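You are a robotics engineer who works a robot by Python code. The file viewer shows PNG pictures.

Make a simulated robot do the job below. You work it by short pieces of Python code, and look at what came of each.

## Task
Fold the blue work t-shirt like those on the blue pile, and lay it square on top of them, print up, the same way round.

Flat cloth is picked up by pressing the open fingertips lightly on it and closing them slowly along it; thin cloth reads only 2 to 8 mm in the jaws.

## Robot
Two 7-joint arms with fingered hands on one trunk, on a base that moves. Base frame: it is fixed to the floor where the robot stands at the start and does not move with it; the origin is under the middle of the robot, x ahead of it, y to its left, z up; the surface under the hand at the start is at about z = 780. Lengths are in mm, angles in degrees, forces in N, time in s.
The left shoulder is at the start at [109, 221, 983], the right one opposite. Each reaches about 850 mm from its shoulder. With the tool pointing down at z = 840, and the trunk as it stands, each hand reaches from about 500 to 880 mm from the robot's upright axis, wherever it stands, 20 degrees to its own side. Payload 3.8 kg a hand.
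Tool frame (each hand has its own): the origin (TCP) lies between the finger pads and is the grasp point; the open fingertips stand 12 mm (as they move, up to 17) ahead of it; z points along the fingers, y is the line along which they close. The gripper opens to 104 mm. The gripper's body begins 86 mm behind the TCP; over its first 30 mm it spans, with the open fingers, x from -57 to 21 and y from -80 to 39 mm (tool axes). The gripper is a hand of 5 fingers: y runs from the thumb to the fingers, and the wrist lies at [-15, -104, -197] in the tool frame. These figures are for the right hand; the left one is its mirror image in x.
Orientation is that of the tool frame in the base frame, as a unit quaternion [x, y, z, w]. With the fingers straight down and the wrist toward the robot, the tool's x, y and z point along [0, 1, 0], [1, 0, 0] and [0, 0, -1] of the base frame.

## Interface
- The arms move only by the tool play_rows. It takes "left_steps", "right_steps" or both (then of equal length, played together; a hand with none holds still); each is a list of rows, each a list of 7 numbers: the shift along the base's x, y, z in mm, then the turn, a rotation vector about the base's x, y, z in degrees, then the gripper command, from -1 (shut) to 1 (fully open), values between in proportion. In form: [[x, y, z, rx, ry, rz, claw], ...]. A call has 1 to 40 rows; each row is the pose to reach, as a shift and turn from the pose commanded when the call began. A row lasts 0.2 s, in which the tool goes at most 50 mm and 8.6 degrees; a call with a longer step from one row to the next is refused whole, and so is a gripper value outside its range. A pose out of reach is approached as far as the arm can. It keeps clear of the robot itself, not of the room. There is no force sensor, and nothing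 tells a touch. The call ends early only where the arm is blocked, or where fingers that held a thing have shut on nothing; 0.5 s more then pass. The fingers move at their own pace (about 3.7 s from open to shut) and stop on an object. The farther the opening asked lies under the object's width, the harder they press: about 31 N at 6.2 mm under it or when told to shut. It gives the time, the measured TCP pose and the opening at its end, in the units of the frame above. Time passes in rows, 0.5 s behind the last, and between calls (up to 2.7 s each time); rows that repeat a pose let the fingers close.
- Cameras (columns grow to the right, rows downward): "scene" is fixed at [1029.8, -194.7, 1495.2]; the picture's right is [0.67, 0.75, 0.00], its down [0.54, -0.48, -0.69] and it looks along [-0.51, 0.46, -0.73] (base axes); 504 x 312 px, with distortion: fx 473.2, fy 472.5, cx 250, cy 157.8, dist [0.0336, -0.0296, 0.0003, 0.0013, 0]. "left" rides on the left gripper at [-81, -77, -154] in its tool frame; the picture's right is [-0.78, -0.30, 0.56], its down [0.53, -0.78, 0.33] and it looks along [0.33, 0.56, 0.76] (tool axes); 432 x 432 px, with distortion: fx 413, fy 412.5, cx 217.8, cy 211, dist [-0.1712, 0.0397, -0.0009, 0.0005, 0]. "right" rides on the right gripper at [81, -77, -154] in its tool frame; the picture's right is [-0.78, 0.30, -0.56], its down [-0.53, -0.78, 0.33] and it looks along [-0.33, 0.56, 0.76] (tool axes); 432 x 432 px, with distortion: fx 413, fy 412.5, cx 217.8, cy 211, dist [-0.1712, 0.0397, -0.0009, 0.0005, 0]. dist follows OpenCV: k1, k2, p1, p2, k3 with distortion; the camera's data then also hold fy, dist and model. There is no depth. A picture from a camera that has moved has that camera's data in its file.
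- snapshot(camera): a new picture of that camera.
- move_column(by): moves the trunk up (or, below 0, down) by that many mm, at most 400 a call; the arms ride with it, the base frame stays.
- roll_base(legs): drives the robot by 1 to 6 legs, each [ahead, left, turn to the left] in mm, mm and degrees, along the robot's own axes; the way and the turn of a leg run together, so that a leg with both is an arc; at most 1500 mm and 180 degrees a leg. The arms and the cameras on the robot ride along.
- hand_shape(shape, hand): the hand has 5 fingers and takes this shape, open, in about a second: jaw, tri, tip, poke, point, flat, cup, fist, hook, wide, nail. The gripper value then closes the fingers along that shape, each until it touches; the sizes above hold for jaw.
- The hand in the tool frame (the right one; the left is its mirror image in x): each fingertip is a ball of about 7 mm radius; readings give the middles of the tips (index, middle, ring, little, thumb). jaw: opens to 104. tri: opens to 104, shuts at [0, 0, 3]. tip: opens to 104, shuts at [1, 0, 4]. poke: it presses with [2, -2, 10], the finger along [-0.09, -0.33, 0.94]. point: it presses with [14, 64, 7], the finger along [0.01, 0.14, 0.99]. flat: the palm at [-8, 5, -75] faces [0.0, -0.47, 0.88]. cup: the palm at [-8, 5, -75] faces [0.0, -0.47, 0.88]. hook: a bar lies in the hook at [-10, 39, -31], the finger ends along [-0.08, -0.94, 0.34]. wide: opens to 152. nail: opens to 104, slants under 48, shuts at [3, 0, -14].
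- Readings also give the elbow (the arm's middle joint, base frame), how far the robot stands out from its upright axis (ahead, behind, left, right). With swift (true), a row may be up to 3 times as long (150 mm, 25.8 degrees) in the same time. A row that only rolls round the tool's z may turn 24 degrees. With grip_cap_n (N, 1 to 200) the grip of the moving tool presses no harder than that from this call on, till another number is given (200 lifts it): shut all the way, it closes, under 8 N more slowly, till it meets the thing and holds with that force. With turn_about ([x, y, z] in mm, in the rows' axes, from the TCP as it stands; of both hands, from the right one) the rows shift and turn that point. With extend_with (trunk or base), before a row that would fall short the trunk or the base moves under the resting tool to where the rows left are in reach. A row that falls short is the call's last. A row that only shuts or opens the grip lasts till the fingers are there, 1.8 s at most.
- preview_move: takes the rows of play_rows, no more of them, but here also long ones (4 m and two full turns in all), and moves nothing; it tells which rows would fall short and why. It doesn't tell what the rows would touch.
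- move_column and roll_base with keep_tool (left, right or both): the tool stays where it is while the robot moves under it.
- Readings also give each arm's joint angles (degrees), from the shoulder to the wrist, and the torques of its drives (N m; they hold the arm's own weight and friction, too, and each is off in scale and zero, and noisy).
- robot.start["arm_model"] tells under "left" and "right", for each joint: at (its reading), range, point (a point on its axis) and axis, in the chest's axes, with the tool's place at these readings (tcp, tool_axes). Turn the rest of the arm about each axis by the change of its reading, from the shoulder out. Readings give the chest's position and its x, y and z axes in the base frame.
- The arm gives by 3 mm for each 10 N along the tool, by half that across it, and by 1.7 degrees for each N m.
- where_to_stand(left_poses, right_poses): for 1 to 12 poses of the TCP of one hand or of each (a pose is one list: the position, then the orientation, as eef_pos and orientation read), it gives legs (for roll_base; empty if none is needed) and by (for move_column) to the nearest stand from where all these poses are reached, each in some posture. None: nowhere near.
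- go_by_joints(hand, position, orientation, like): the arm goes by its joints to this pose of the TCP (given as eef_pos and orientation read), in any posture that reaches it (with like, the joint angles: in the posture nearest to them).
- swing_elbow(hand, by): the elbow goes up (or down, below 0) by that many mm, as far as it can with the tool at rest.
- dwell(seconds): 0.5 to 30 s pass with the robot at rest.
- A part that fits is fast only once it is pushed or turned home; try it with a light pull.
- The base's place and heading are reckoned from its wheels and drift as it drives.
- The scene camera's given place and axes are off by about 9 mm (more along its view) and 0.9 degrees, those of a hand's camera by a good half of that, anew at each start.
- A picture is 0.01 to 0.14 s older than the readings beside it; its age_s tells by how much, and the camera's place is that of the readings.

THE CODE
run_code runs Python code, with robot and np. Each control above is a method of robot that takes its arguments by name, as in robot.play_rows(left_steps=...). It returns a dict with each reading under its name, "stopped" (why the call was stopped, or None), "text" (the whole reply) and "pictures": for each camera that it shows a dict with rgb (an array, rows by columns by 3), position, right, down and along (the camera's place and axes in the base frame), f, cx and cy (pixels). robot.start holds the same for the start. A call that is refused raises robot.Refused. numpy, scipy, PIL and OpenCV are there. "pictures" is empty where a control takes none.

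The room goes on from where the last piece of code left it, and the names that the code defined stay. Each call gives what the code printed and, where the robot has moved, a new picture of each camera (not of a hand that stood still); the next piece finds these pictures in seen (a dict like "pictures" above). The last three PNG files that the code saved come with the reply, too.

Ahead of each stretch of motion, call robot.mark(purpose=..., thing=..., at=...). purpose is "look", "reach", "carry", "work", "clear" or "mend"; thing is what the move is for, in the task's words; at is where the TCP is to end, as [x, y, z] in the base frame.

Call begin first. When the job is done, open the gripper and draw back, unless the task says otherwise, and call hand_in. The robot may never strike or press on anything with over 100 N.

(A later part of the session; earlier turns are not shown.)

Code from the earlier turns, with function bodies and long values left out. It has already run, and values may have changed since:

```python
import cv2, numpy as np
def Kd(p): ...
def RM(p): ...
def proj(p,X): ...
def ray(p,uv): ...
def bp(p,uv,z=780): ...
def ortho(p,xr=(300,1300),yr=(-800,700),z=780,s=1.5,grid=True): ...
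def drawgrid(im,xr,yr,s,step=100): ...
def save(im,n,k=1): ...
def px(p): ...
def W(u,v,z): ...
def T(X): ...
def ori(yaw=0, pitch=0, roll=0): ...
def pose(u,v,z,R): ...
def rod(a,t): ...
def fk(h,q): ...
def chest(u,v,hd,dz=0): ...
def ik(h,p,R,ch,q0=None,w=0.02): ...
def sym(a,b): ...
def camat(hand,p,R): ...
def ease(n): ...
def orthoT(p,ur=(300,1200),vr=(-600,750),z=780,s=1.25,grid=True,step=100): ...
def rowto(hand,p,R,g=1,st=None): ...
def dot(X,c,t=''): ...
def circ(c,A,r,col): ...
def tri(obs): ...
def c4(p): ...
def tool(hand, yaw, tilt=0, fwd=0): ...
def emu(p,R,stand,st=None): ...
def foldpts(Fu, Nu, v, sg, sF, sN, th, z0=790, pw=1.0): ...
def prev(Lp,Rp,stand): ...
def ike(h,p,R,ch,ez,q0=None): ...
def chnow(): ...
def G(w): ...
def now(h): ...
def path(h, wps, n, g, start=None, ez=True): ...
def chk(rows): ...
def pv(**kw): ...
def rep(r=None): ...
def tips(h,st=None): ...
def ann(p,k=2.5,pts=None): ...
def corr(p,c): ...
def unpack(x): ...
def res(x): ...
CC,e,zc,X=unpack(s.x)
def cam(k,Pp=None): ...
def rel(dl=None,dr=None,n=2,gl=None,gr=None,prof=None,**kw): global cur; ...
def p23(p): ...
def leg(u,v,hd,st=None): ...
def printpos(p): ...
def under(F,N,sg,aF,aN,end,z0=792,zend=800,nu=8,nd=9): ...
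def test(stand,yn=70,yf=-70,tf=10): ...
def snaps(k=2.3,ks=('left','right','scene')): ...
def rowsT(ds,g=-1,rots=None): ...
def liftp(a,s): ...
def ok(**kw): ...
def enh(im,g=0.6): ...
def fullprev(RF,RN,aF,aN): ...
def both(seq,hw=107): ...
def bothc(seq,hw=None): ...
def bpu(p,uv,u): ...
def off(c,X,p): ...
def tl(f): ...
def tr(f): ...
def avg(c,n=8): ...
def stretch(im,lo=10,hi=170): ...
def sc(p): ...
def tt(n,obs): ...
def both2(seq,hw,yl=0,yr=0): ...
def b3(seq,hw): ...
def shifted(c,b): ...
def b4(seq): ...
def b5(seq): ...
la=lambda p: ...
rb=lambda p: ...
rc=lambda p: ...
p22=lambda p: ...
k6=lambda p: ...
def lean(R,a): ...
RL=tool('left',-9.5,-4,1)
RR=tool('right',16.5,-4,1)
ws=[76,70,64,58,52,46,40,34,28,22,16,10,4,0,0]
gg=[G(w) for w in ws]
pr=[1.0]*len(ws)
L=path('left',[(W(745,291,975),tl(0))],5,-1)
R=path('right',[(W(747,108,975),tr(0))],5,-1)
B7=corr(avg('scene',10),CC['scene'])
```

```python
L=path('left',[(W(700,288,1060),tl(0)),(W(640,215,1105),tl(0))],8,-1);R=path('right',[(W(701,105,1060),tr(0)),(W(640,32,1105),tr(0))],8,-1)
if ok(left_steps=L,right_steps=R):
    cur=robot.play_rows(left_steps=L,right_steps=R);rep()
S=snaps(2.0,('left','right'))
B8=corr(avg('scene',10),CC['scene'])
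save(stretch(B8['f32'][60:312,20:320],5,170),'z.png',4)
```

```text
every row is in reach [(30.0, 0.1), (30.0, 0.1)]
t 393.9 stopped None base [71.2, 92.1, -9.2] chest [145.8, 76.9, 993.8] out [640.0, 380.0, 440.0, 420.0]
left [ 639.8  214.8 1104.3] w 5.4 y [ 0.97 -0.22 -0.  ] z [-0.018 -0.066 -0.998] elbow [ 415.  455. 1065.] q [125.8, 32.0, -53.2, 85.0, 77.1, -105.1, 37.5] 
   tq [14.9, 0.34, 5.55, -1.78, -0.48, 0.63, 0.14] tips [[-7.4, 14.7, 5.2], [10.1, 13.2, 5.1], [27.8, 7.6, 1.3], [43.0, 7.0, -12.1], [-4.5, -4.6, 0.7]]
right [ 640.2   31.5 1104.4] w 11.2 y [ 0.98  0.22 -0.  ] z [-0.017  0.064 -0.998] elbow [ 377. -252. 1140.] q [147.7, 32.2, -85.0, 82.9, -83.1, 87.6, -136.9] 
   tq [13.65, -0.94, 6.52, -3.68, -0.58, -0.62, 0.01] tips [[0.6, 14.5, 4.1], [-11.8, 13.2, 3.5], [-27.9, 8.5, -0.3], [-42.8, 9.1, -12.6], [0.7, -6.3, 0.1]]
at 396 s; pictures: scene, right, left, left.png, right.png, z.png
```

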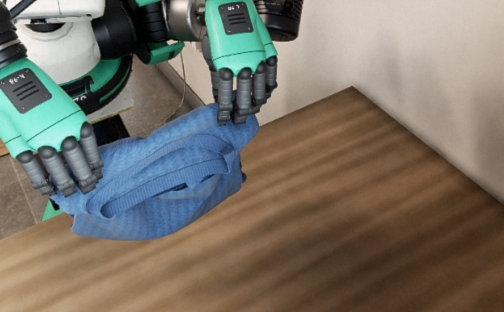

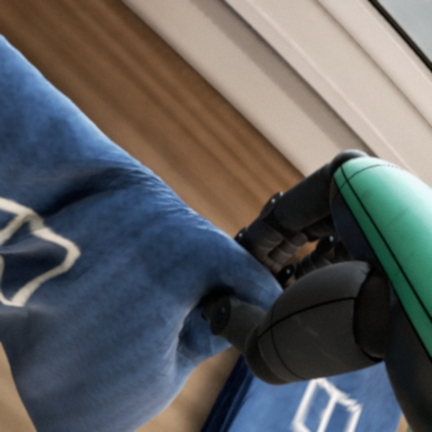

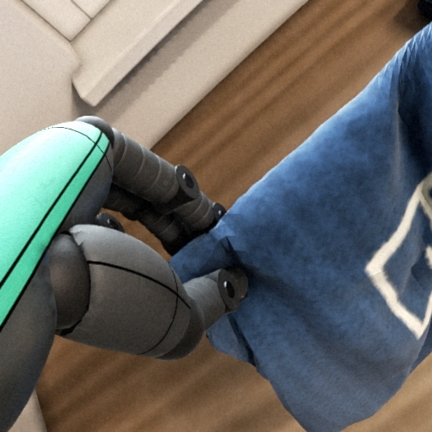

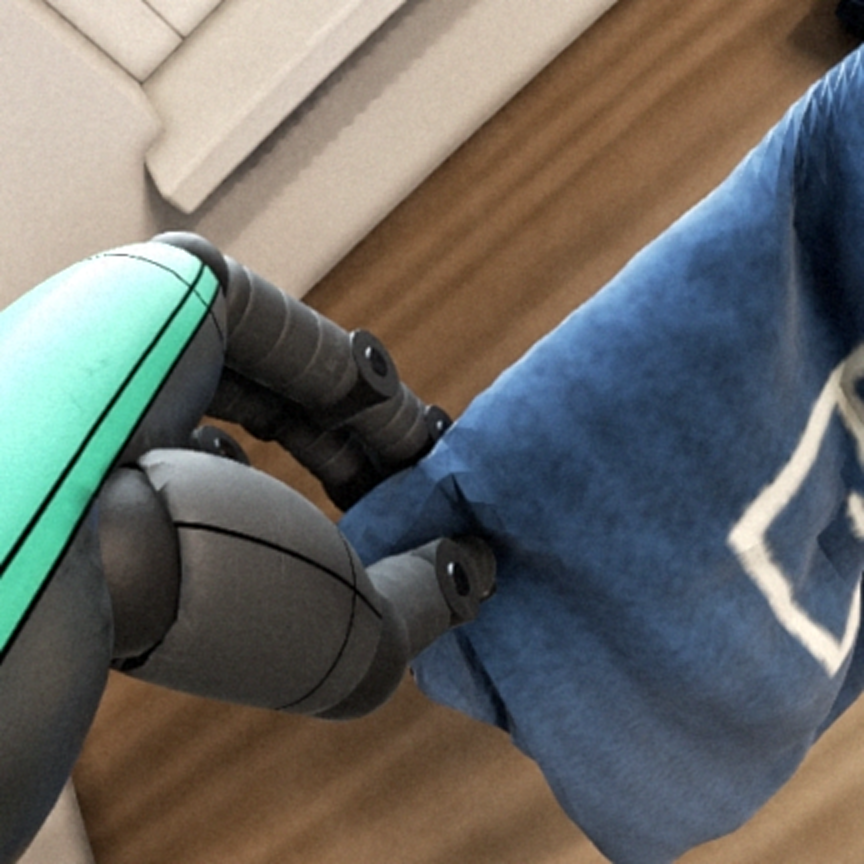

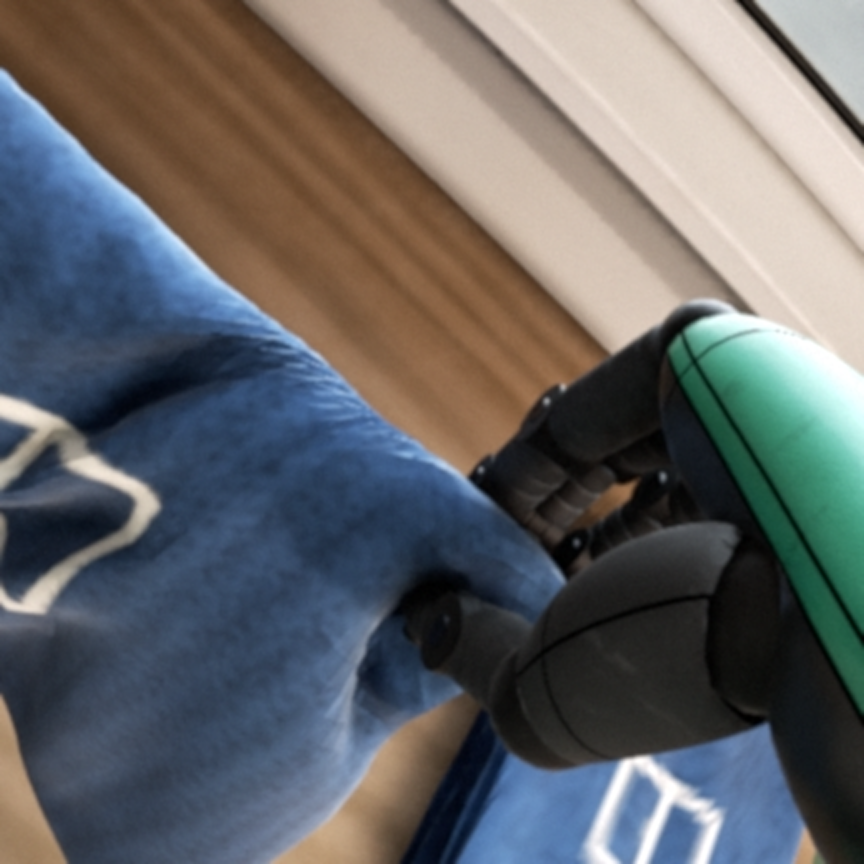

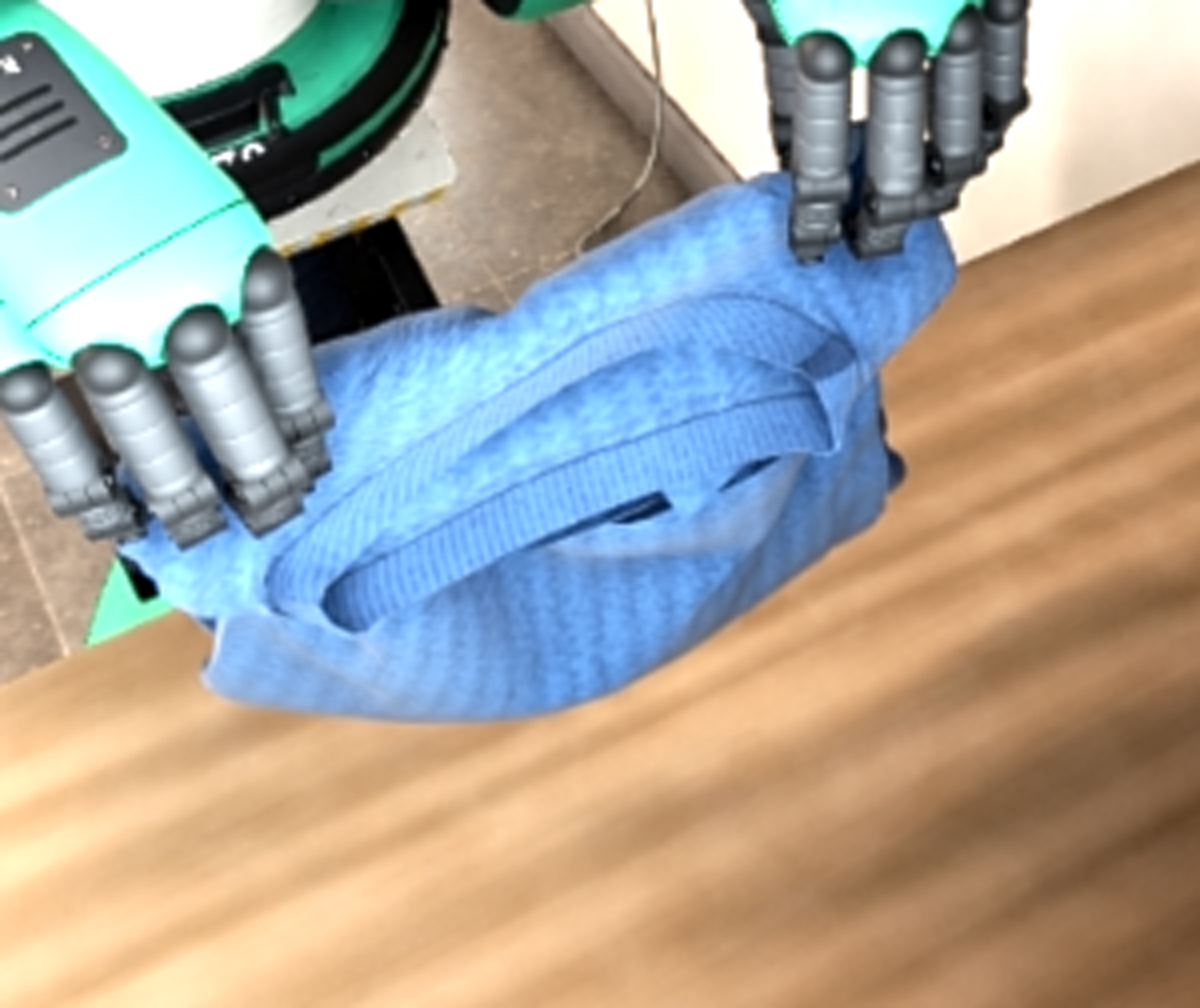

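```python
for uu in (620,640,660): print(uu,bpu(B8,[(71,230),(130,240),(175,232),(240,189),(246,177)],uu).round(0).tolist())
for uu in (660,680,700): print('tips',uu,bpu(B8,[(111,217),(229,173)],uu).round(0).tolist())
robot.mark(purpose="carry",thing="folded blue work t-shirt",at=list(map(float,W(812,-205,865))))
cur=robot.roll_base(legs=[leg(95,-246,0)]);rep()
S=snaps(2.0)
```

```text
620 [[620.0, -19.0, 981.0], [620.0, 49.0, 902.0], [620.0, 119.0, 866.0], [620.0, 244.0, 892.0], [620.0, 256.0, 915.0]]
640 [[640.0, -19.0, 1006.0], [640.0, 46.0, 930.0], [640.0, 113.0, 896.0], [640.0, 232.0, 920.0], [640.0, 243.0, 942.0]]
660 [[660.0, -19.0, 1030.0], [660.0, 42.0, 957.0], [660.0, 106.0, 925.0], [660.0, 219.0, 948.0], [660.0, 230.0, 969.0]]
tips 660 [[660.0, 29.0, 1020.0], [660.0, 201.0, 996.0]]
tips 680 [[680.0, 26.0, 1044.0], [680.0, 190.0, 1022.0]]
tips 700 [[700.0, 24.0, 1069.0], [700.0, 179.0, 1047.0]]
t 399.5 stopped None base [56.0, -256.4, -9.2] chest [130.6, -270.0, 994.0] out [640.0, 380.0, 440.0, 420.0]
left [ 681.2 -129.6 1104.4] w 5.4 y [ 0.97 -0.23 -0.01] z [-0.022 -0.067 -0.997] elbow [ 456.  110. 1065.] q [125.8, 31.9, -53.1, 84.9, 77.2, -105.1, 37.4] 
   tq [15.57, 0.23, 5.43, -1.43, -0.57, 0.69, 0.21] tips [[-7.4, 14.7, 5.2], [10.1, 13.2, 5.1], [27.8, 7.6, 1.3], [43.0, 7.0, -12.1], [-4.5, -4.6, 0.7]]
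right [ 681.1 -313.2 1104.5] w 11.2 y [ 0.98  0.22 -0.  ] z [-0.018  0.063 -0.998] elbow [ 418. -596. 1140.] q [147.7, 32.1, -85.1, 82.6, -83.1, 87.7, -137.0] 
   tq [13.7, -0.09, 6.45, -3.51, -0.68, -0.69, 0.05] tips [[0.6, 14.5, 4.1], [-11.8, 13.2, 3.5], [-27.9, 8.5, -0.3], [-42.8, 9.1, -12.6], [0.7, -6.3, 0.1]]
at 401 s; pictures: scene, right, left, left.png, right.png, scene.png
```

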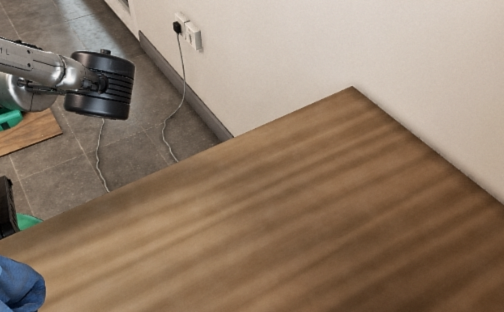

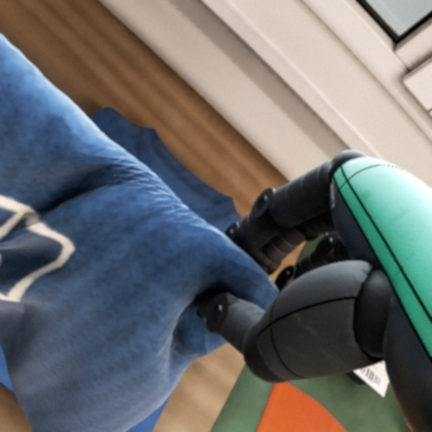

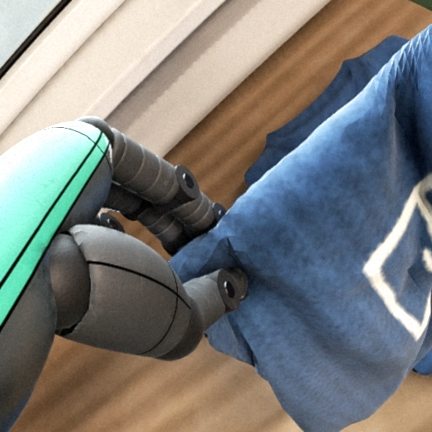

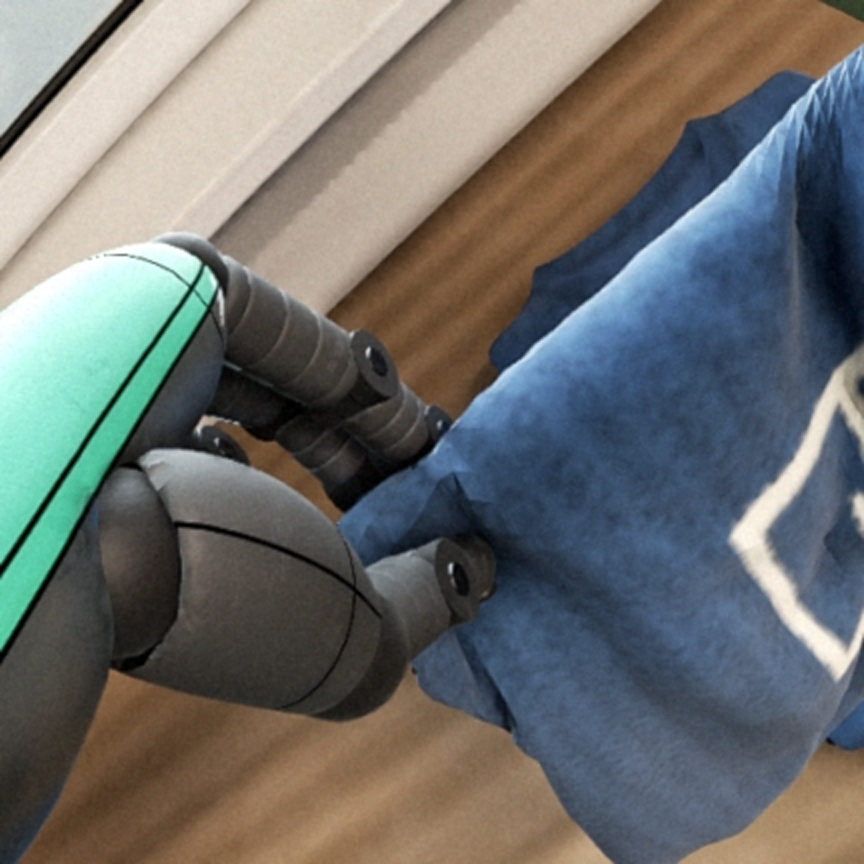

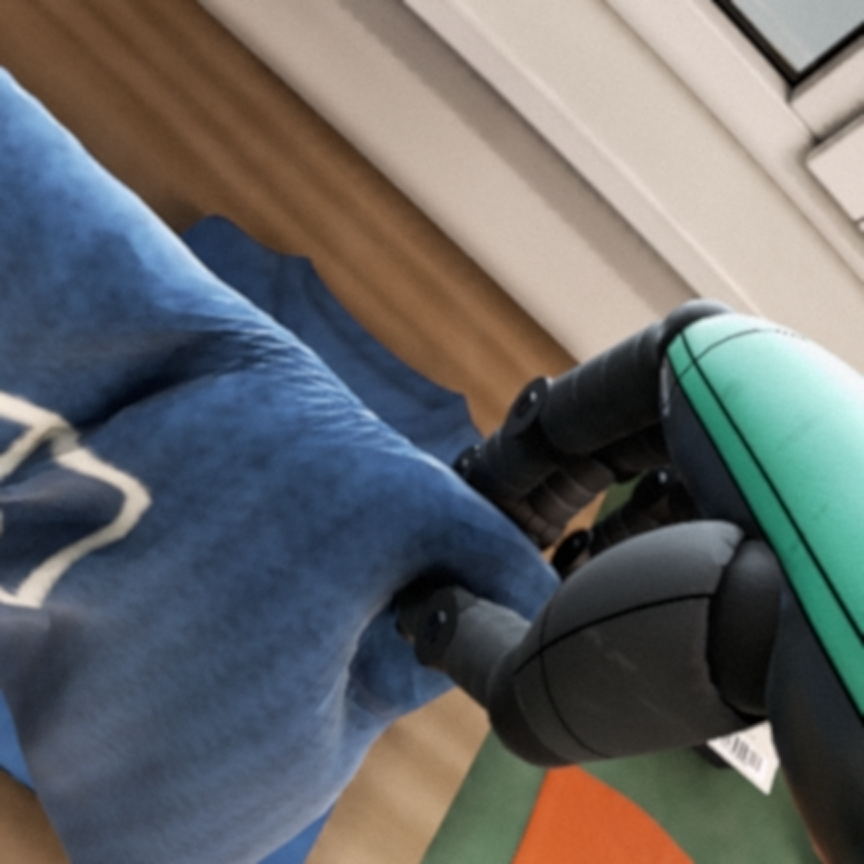

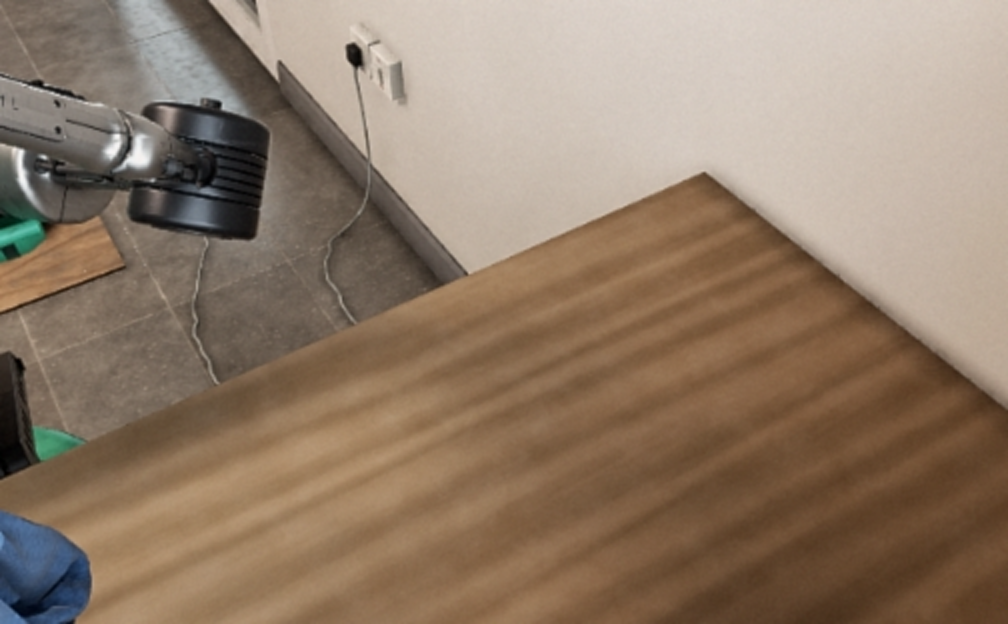

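```python
A9=corr(avg('left',8),CC['left']);C9=corr(avg('right',8),CC['right']);B9=corr(avg('scene',6),CC['scene'])
tt('tip L',[(A9,(268,133.5)),(C9,(154,128))])
tt('tip R',[(A9,(344,60.5)),(C9,(232,197))])
tt('sh L',[(A9,(245,176)),(C9,(106,107.5))])
for z in (830,838):
    print(z,'L tips',T(bp(A9,[(268,133.5),(344,60.5),(245,176),(393,36),(414,371),(431,374)],z)).round(0).tolist())
    print(z,'R tips',T(bp(C9,[(154,128),(232,197),(106,107.5),(0,384),(17,395),(165,405),(152,431)],z)).round(0).tolist())
ims=[orthoT(p,(550,1020),(-480,-60),836,0.7,step=50) for p in (A9,C9)]
save(stretch(np.hstack(ims),0,220),'o.png')
save(np.hstack([stretch(A9['f32'][250:,250:],5,200),stretch(C9['f32'][250:,:182],5,200)]),'z.png',3.5)
print(T(A9['position']),T(C9['position']))
for uu in (640,660,680): print(uu,bpu(B9,[(45,290),(30,266),(38,311)],uu).round(0).tolist())
```

```text
tip L [ 924.6 -211.1  869.5] [[-0.2, -0.2], [-0.2, 0.2]]
tip R [ 928.8 -341.1  869.5] [[-0.2, -0.2], [-0.1, 0.2]]
sh L [ 893.7 -155.9  875.9] [[0.3, 0.3], [0.3, -0.4]]
830 L tips [[958.0, -214.0, 830.0], [962.0, -357.0, 830.0], [930.0, -153.0, 830.0], [937.0, -424.0, 830.0], [622.0, -158.0, 830.0], [610.0, -168.0, 830.0]]
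830 R tips [[958.0, -207.0, 830.0], [963.0, -350.0, 830.0], [928.0, -144.0, 830.0], [607.0, -272.0, 830.0], [608.0, -291.0, 830.0], [686.0, -421.0, 830.0], [656.0, -424.0, 830.0]]
838 L tips [[951.0, -214.0, 838.0], [956.0, -354.0, 838.0], [924.0, -154.0, 838.0], [930.0, -419.0, 838.0], [621.0, -158.0, 838.0], [610.0, -169.0, 838.0]]
838 R tips [[951.0, -208.0, 838.0], [956.0, -348.0, 838.0], [922.0, -146.0, 838.0], [606.0, -272.0, 838.0], [608.0, -290.0, 838.0], [685.0, -418.0, 838.0], [655.0, -421.0, 838.0]]
[ 590.48694302 -177.85366836 1262.35094798] [ 593.72700538 -254.67672279 1264.74690247]
640 [[640.0, -80.0, 914.0], [640.0, -80.0, 976.0], [640.0, -101.0, 877.0]]
660 [[660.0, -77.0, 943.0], [660.0, -77.0, 1001.0], [660.0, -97.0, 907.0]]
680 [[680.0, -74.0, 971.0], [680.0, -74.0, 1027.0], [680.0, -93.0, 937.0]]
at 401 s; pictures: o.png, z.png
```

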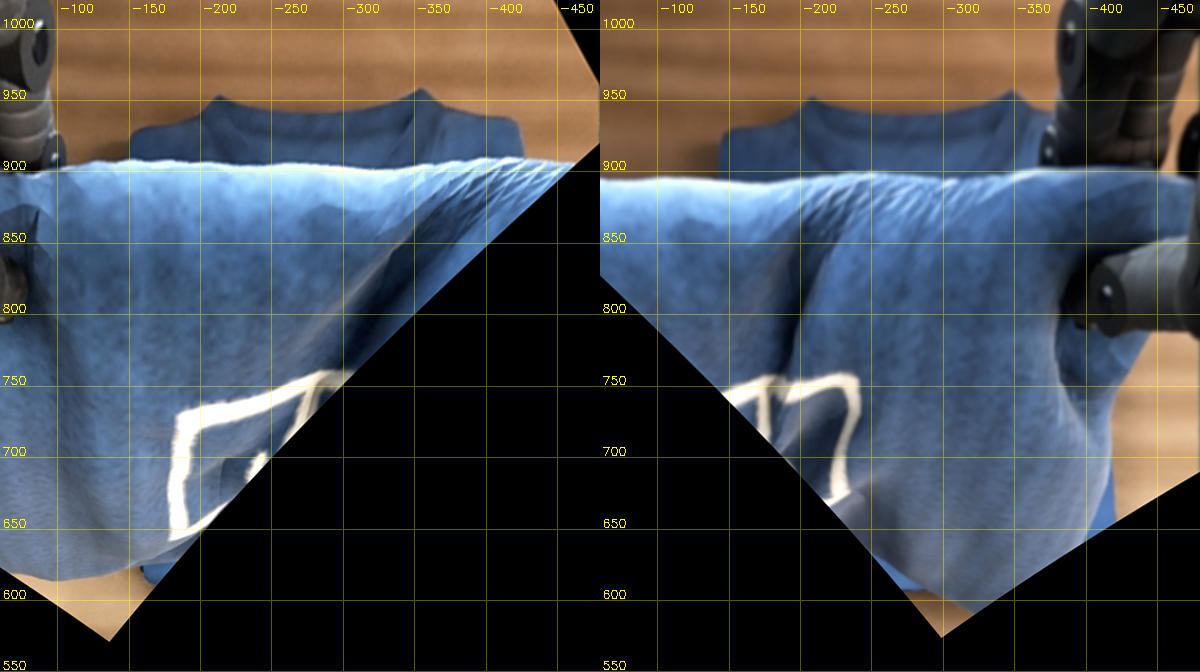

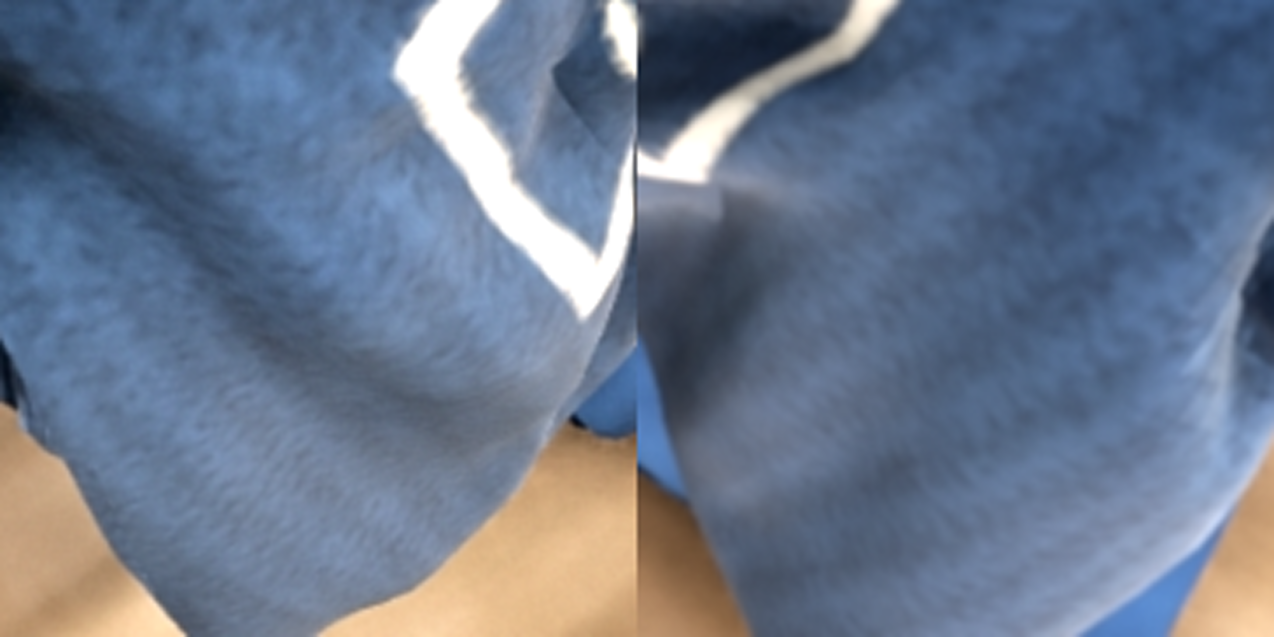

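```python
robot.mark(purpose="carry",thing="folded blue work t-shirt",at=list(map(float,W(812,-192,865))))
def two(seq,n,g=-1,hw=91.5,vc=-284):
    L=path('left',[(W(u-2,vc+hw,z),tl(f)) for u,z,f in seq],n,g);R=path('right',[(W(u+2,vc-hw,z),tr(f)) for u,z,f in seq],n,g)
    return L,R
L,R=two([(640,1085,0),(632,1050,0),(680,990,6),(745,945,14)],13)
if ok(left_steps=L,right_steps=R):
    cur=robot.play_rows(left_steps=L,right_steps=R);rep()
S=snaps(2.0)
```

```text
every row is in reach [(28.0, 2.1), (28.0, 2.1)]
t 404.2 stopped None base [56.0, -256.3, -9.2] chest [130.1, -270.0, 994.4] out [700.0, 380.0, 460.0, 500.0]
left [ 742.5 -192.8  944.5] w 5.4 y [ 0.95 -0.2   0.24] z [ 0.22  -0.12  -0.968] elbow [455. 136. 992.] q [110.8, 38.5, -68.8, 104.1, 57.5, -75.8, 53.0] 
   tq [15.58, -0.21, 7.46, -1.49, -0.93, 0.89, 0.16] tips [[-7.4, 14.7, 5.2], [10.1, 13.2, 5.1], [27.8, 7.6, 1.3], [43.0, 7.0, -12.1], [-4.5, -4.6, 0.7]]
right [ 747.  -376.4  945.4] w 7.6 y [0.95 0.2  0.24] z [ 0.221  0.121 -0.968] elbow [ 397. -682. 1050.] q [131.5, 52.9, -93.3, 106.4, -108.1, 59.8, -129.7] 
   tq [13.1, -1.91, 9.07, -1.66, -0.72, -1.08, 0.06] tips [[11.6, 15.3, 4.6], [-10.8, 13.2, 3.8], [-28.4, 7.7, 1.2], [-42.8, 9.1, -12.6], [6.3, -4.6, 1.1]]
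at 404 s; pictures: scene, right, left, left.png, right.png, scene.png
```

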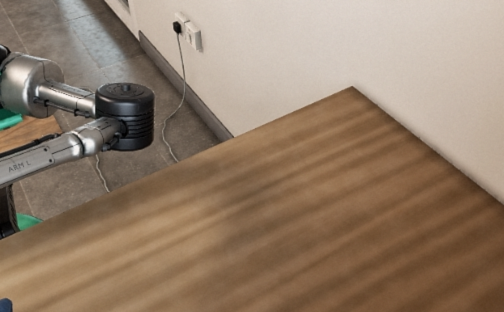

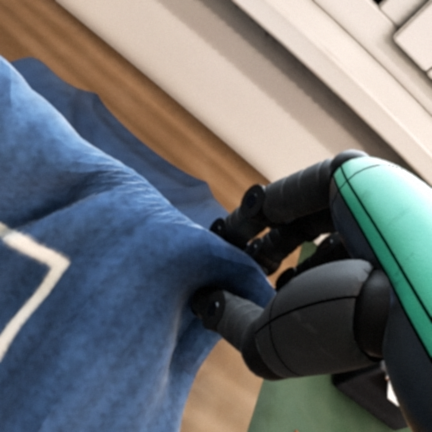

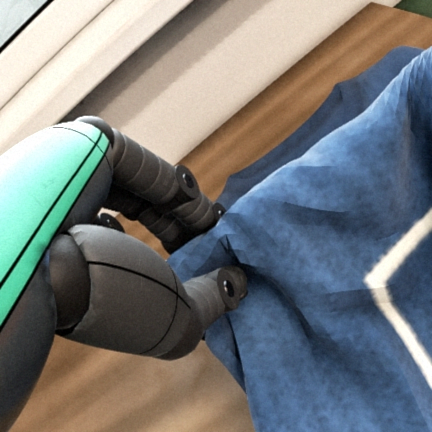

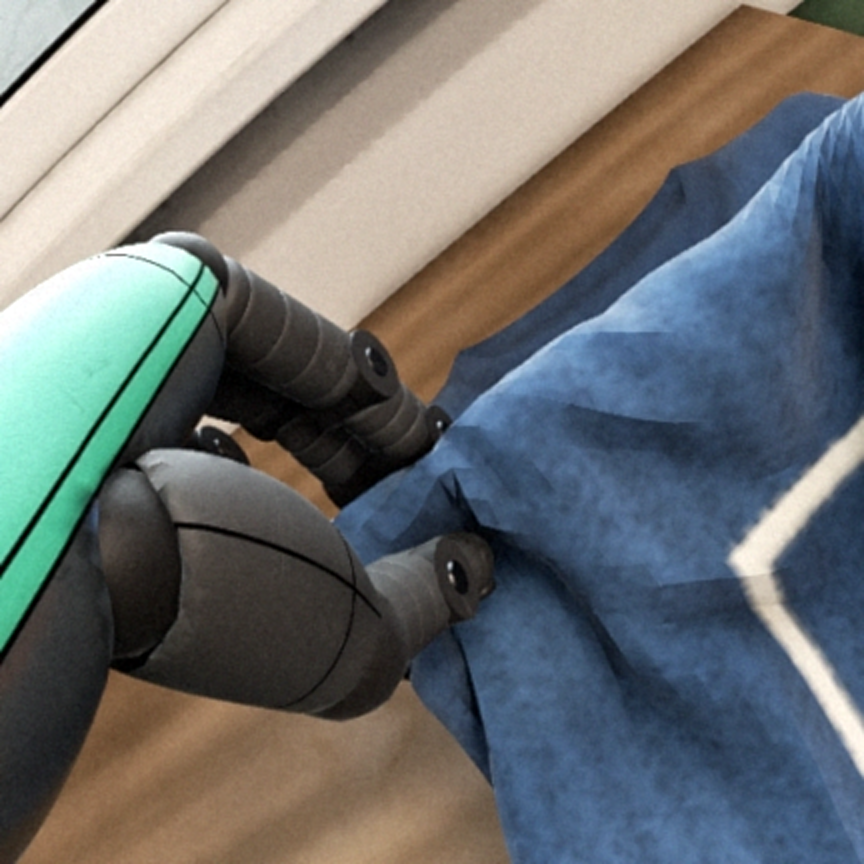

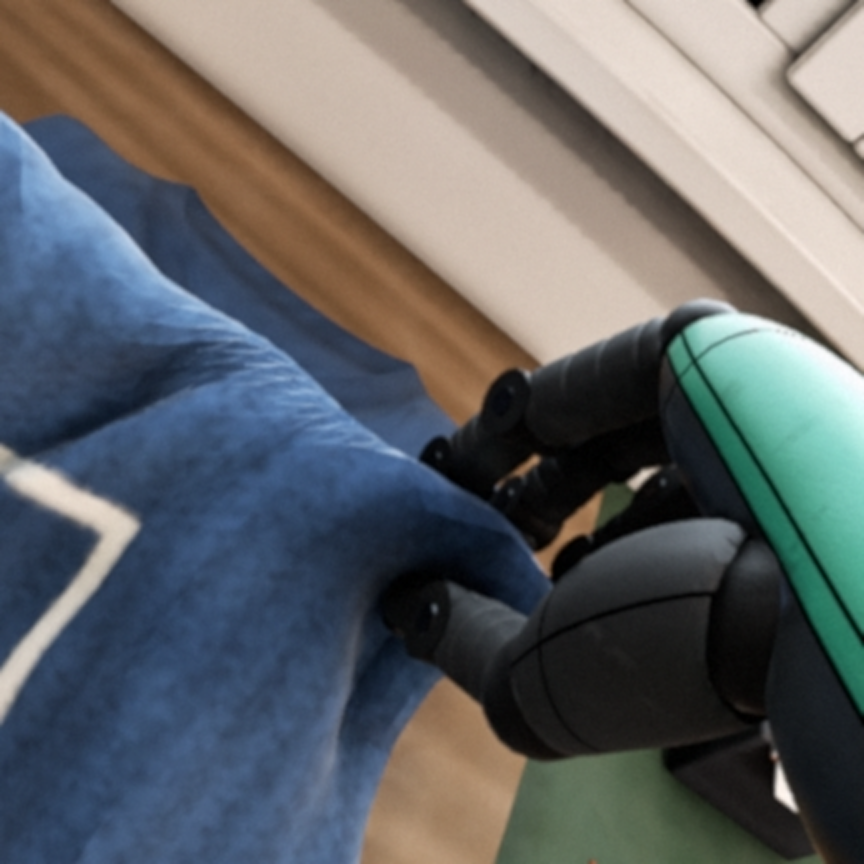

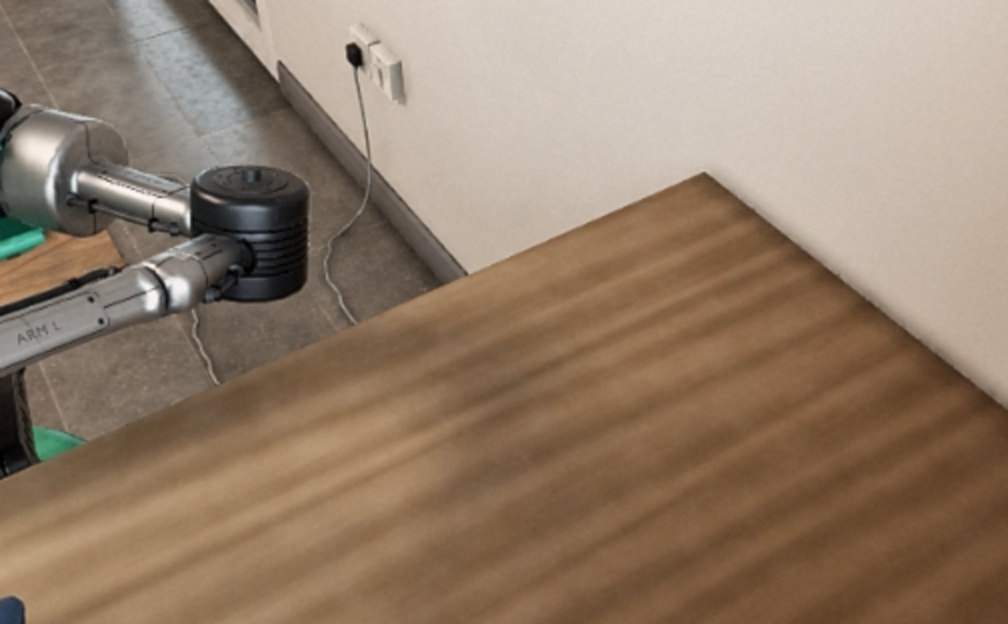

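```python
Bs=corr(avg('scene',8),CC['scene'])
save(stretch(Bs['f32'][272:312,0:50],5,200),'z.png',14)
for z in (840,855,870): print(z,T(bp(Bs,[(0,298.5),(8,298.5),(11.5,301),(12,311)],z)).round(0).tolist())
print(proj(Bs,[W(606,-153,835),W(606,-153,790),W(614,-136,850)]).round(0))
```

```text
840 [[565.0, -147.0, 840.0], [571.0, -137.0, 840.0], [578.0, -134.0, 840.0], [595.0, -137.0, 840.0]]
855 [[576.0, -144.0, 855.0], [582.0, -134.0, 855.0], [589.0, -131.0, 855.0], [605.0, -135.0, 855.0]]
870 [[587.0, -141.0, 870.0], [593.0, -132.0, 870.0], [600.0, -129.0, 870.0], [615.0, -132.0, 870.0]]
[[  4. 324.]
 [ 15. 337.]
 [ 14. 318.]]
at 404 s; pictures: z.png
```

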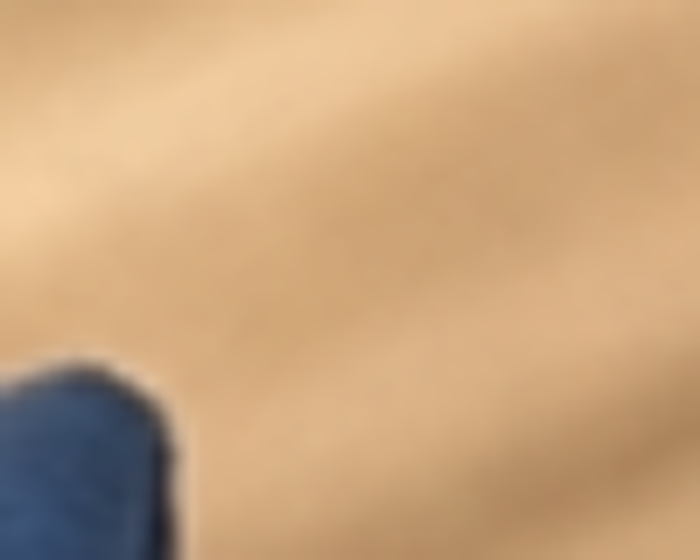

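```python
L,R=two([(780,922,18),(803,908,22)],4,vc=-287)
if ok(left_steps=L,right_steps=R):
    cur=robot.play_rows(left_steps=L,right_steps=R);rep()
S=snaps(2.0,('left','right'))
Bs=corr(avg('scene',8),CC['scene'])
save(stretch(Bs['f32'][272:312,0:50],5,200),'z.png',10)
```

```text
every row is in reach [(21.0, 2.6), (21.0, 2.6)]
t 405.9 stopped None base [56.0, -256.3, -9.2] chest [130.0, -270.0, 994.5] out [750.0, 380.0, 450.0, 500.0]
left [ 800.3 -195.9  908.7] w 5.0 y [ 0.91 -0.18  0.37] z [ 0.35  -0.151 -0.924] elbow [459. 129. 964.] q [104.7, 36.8, -71.3, 98.8, 44.5, -63.7, 54.7] 
   tq [16.41, 1.03, 7.69, -0.2, -1.0, 0.81, 0.26] tips [[-7.4, 14.7, 5.2], [9.9, 14.3, 4.4], [27.8, 7.6, 1.3], [43.0, 7.0, -12.1], [-3.8, -3.7, -0.4]]
right [ 805.1 -377.8  907.3] w 6.8 y [0.91 0.19 0.37] z [ 0.347  0.149 -0.926] elbow [ 412. -673. 1026.] q [124.0, 50.5, -95.3, 100.7, -121.8, 47.6, -125.4] 
   tq [14.54, -1.22, 9.28, -2.08, -0.75, -1.06, 0.07] tips [[11.6, 15.3, 4.6], [-10.6, 12.1, 4.0], [-27.8, 5.9, 0.6], [-42.2, 8.0, -11.9], [6.3, -4.6, 1.1]]
at 406 s; pictures: scene, right, left, left.png, right.png, z.png
```

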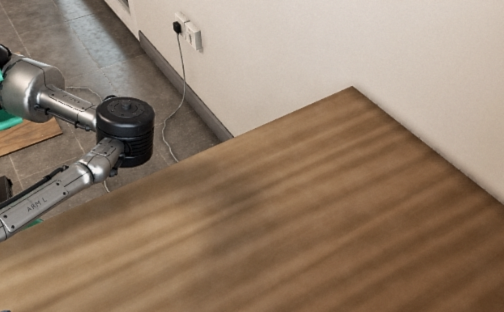

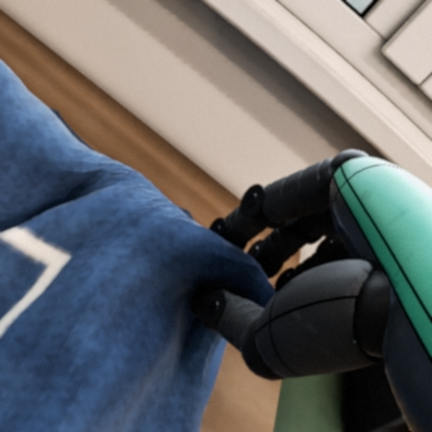

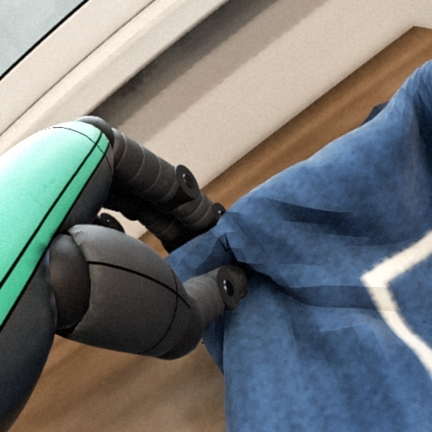

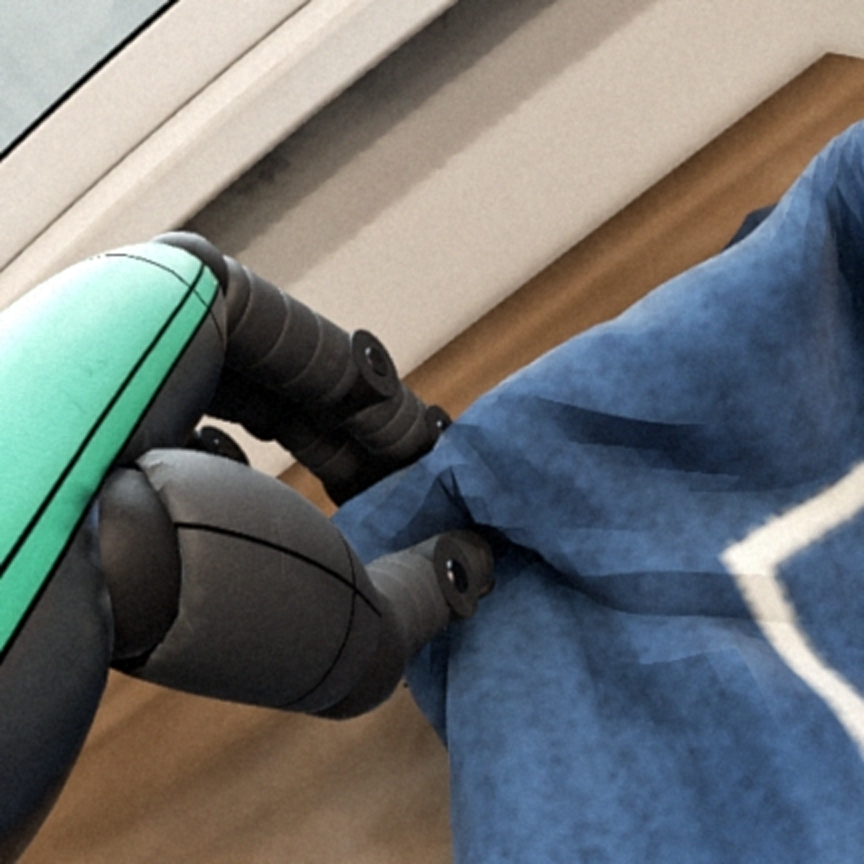

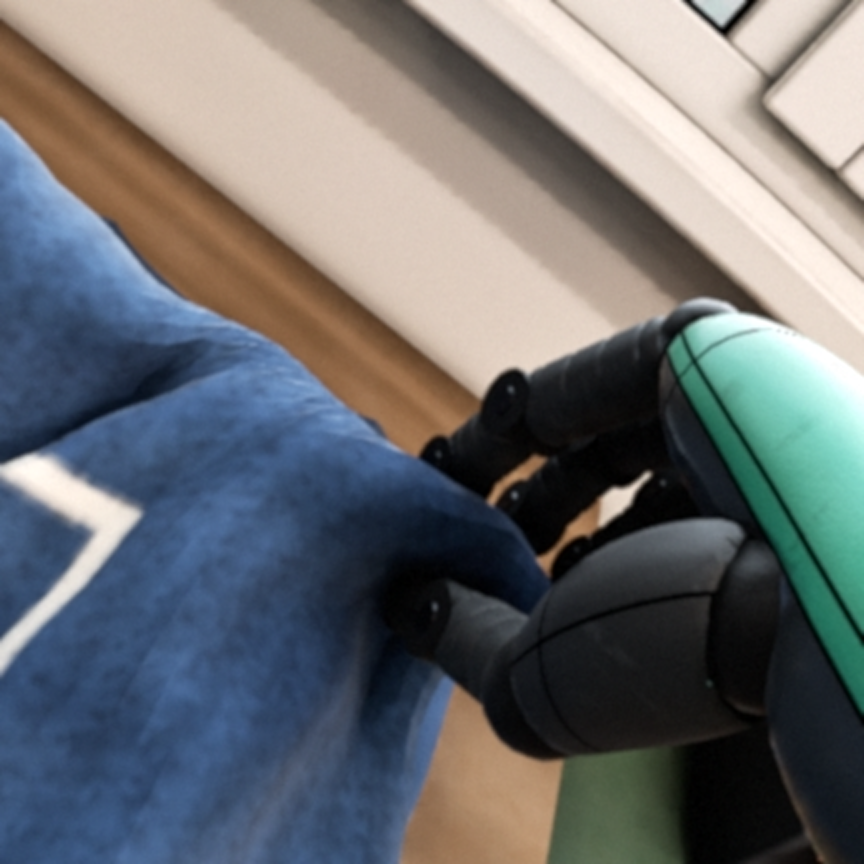

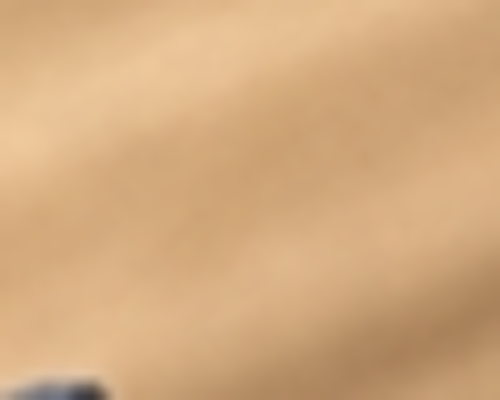

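```python
seq=[(811,906,23),(816,903,24),(812,892,23),(804,879,20),(798,870,14),(800,867,8),(810,866,3),(820,866,0)]
L=[rowto('left',W(u-2,-287+91.5,z),tl(f),-1) for u,z,f in seq];R=[rowto('right',W(u+2,-287-91.5,z+1),tr(f),-1) for u,z,f in seq]
if ok(left_steps=L,right_steps=R):
    cur=robot.play_rows(left_steps=L,right_steps=R);rep()
S=snaps(2.0,('left','right'))
ims=[orthoT(cam(k,S),(700,1020),(-480,-100),850,0.6,step=50) for k in ('left','right')]
save(stretch(np.hstack(ims),0,220),'o.png')
```

```text
every row is in reach [(15.0, 6.0), (15.0, 6.0)]
t 408.1 stopped None base [56.0, -256.3, -9.2] chest [129.7, -269.8, 993.9] out [780.0, 380.0, 390.0, 440.0]
left [ 818.  -195.5  866.6] w 4.7 y [ 0.97 -0.23 -0.  ] z [-0.019 -0.064 -0.998] elbow [487.  69. 980.] q [108.9, 24.1, -72.6, 72.7, 65.5, -72.8, 35.7] 
   tq [17.55, 1.23, 5.6, -0.34, -0.74, 0.71, 0.19] tips [[-8.9, 14.1, 5.7], [10.7, 13.2, 4.7], [28.2, 5.7, 0.9], [43.0, 7.0, -12.1], [-3.5, -3.7, 0.9]]
right [ 821.1 -378.3  868.1] w 5.8 y [0.97 0.22 0.  ] z [-0.015  0.068 -0.998] elbow [ 457. -616. 1034.] q [123.8, 36.3, -95.9, 76.2, -95.1, 60.0, -148.4] 
   tq [16.34, 0.28, 7.19, -1.9, -0.62, -0.78, 0.03] tips [[5.6, 15.4, 5.0], [-12.2, 10.1, 3.2], [-27.8, 5.9, 0.6], [-42.2, 8.0, -11.9], [3.9, -4.4, 1.2]]
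at 409 s; pictures: scene, right, left, left.png, right.png, o.png
```

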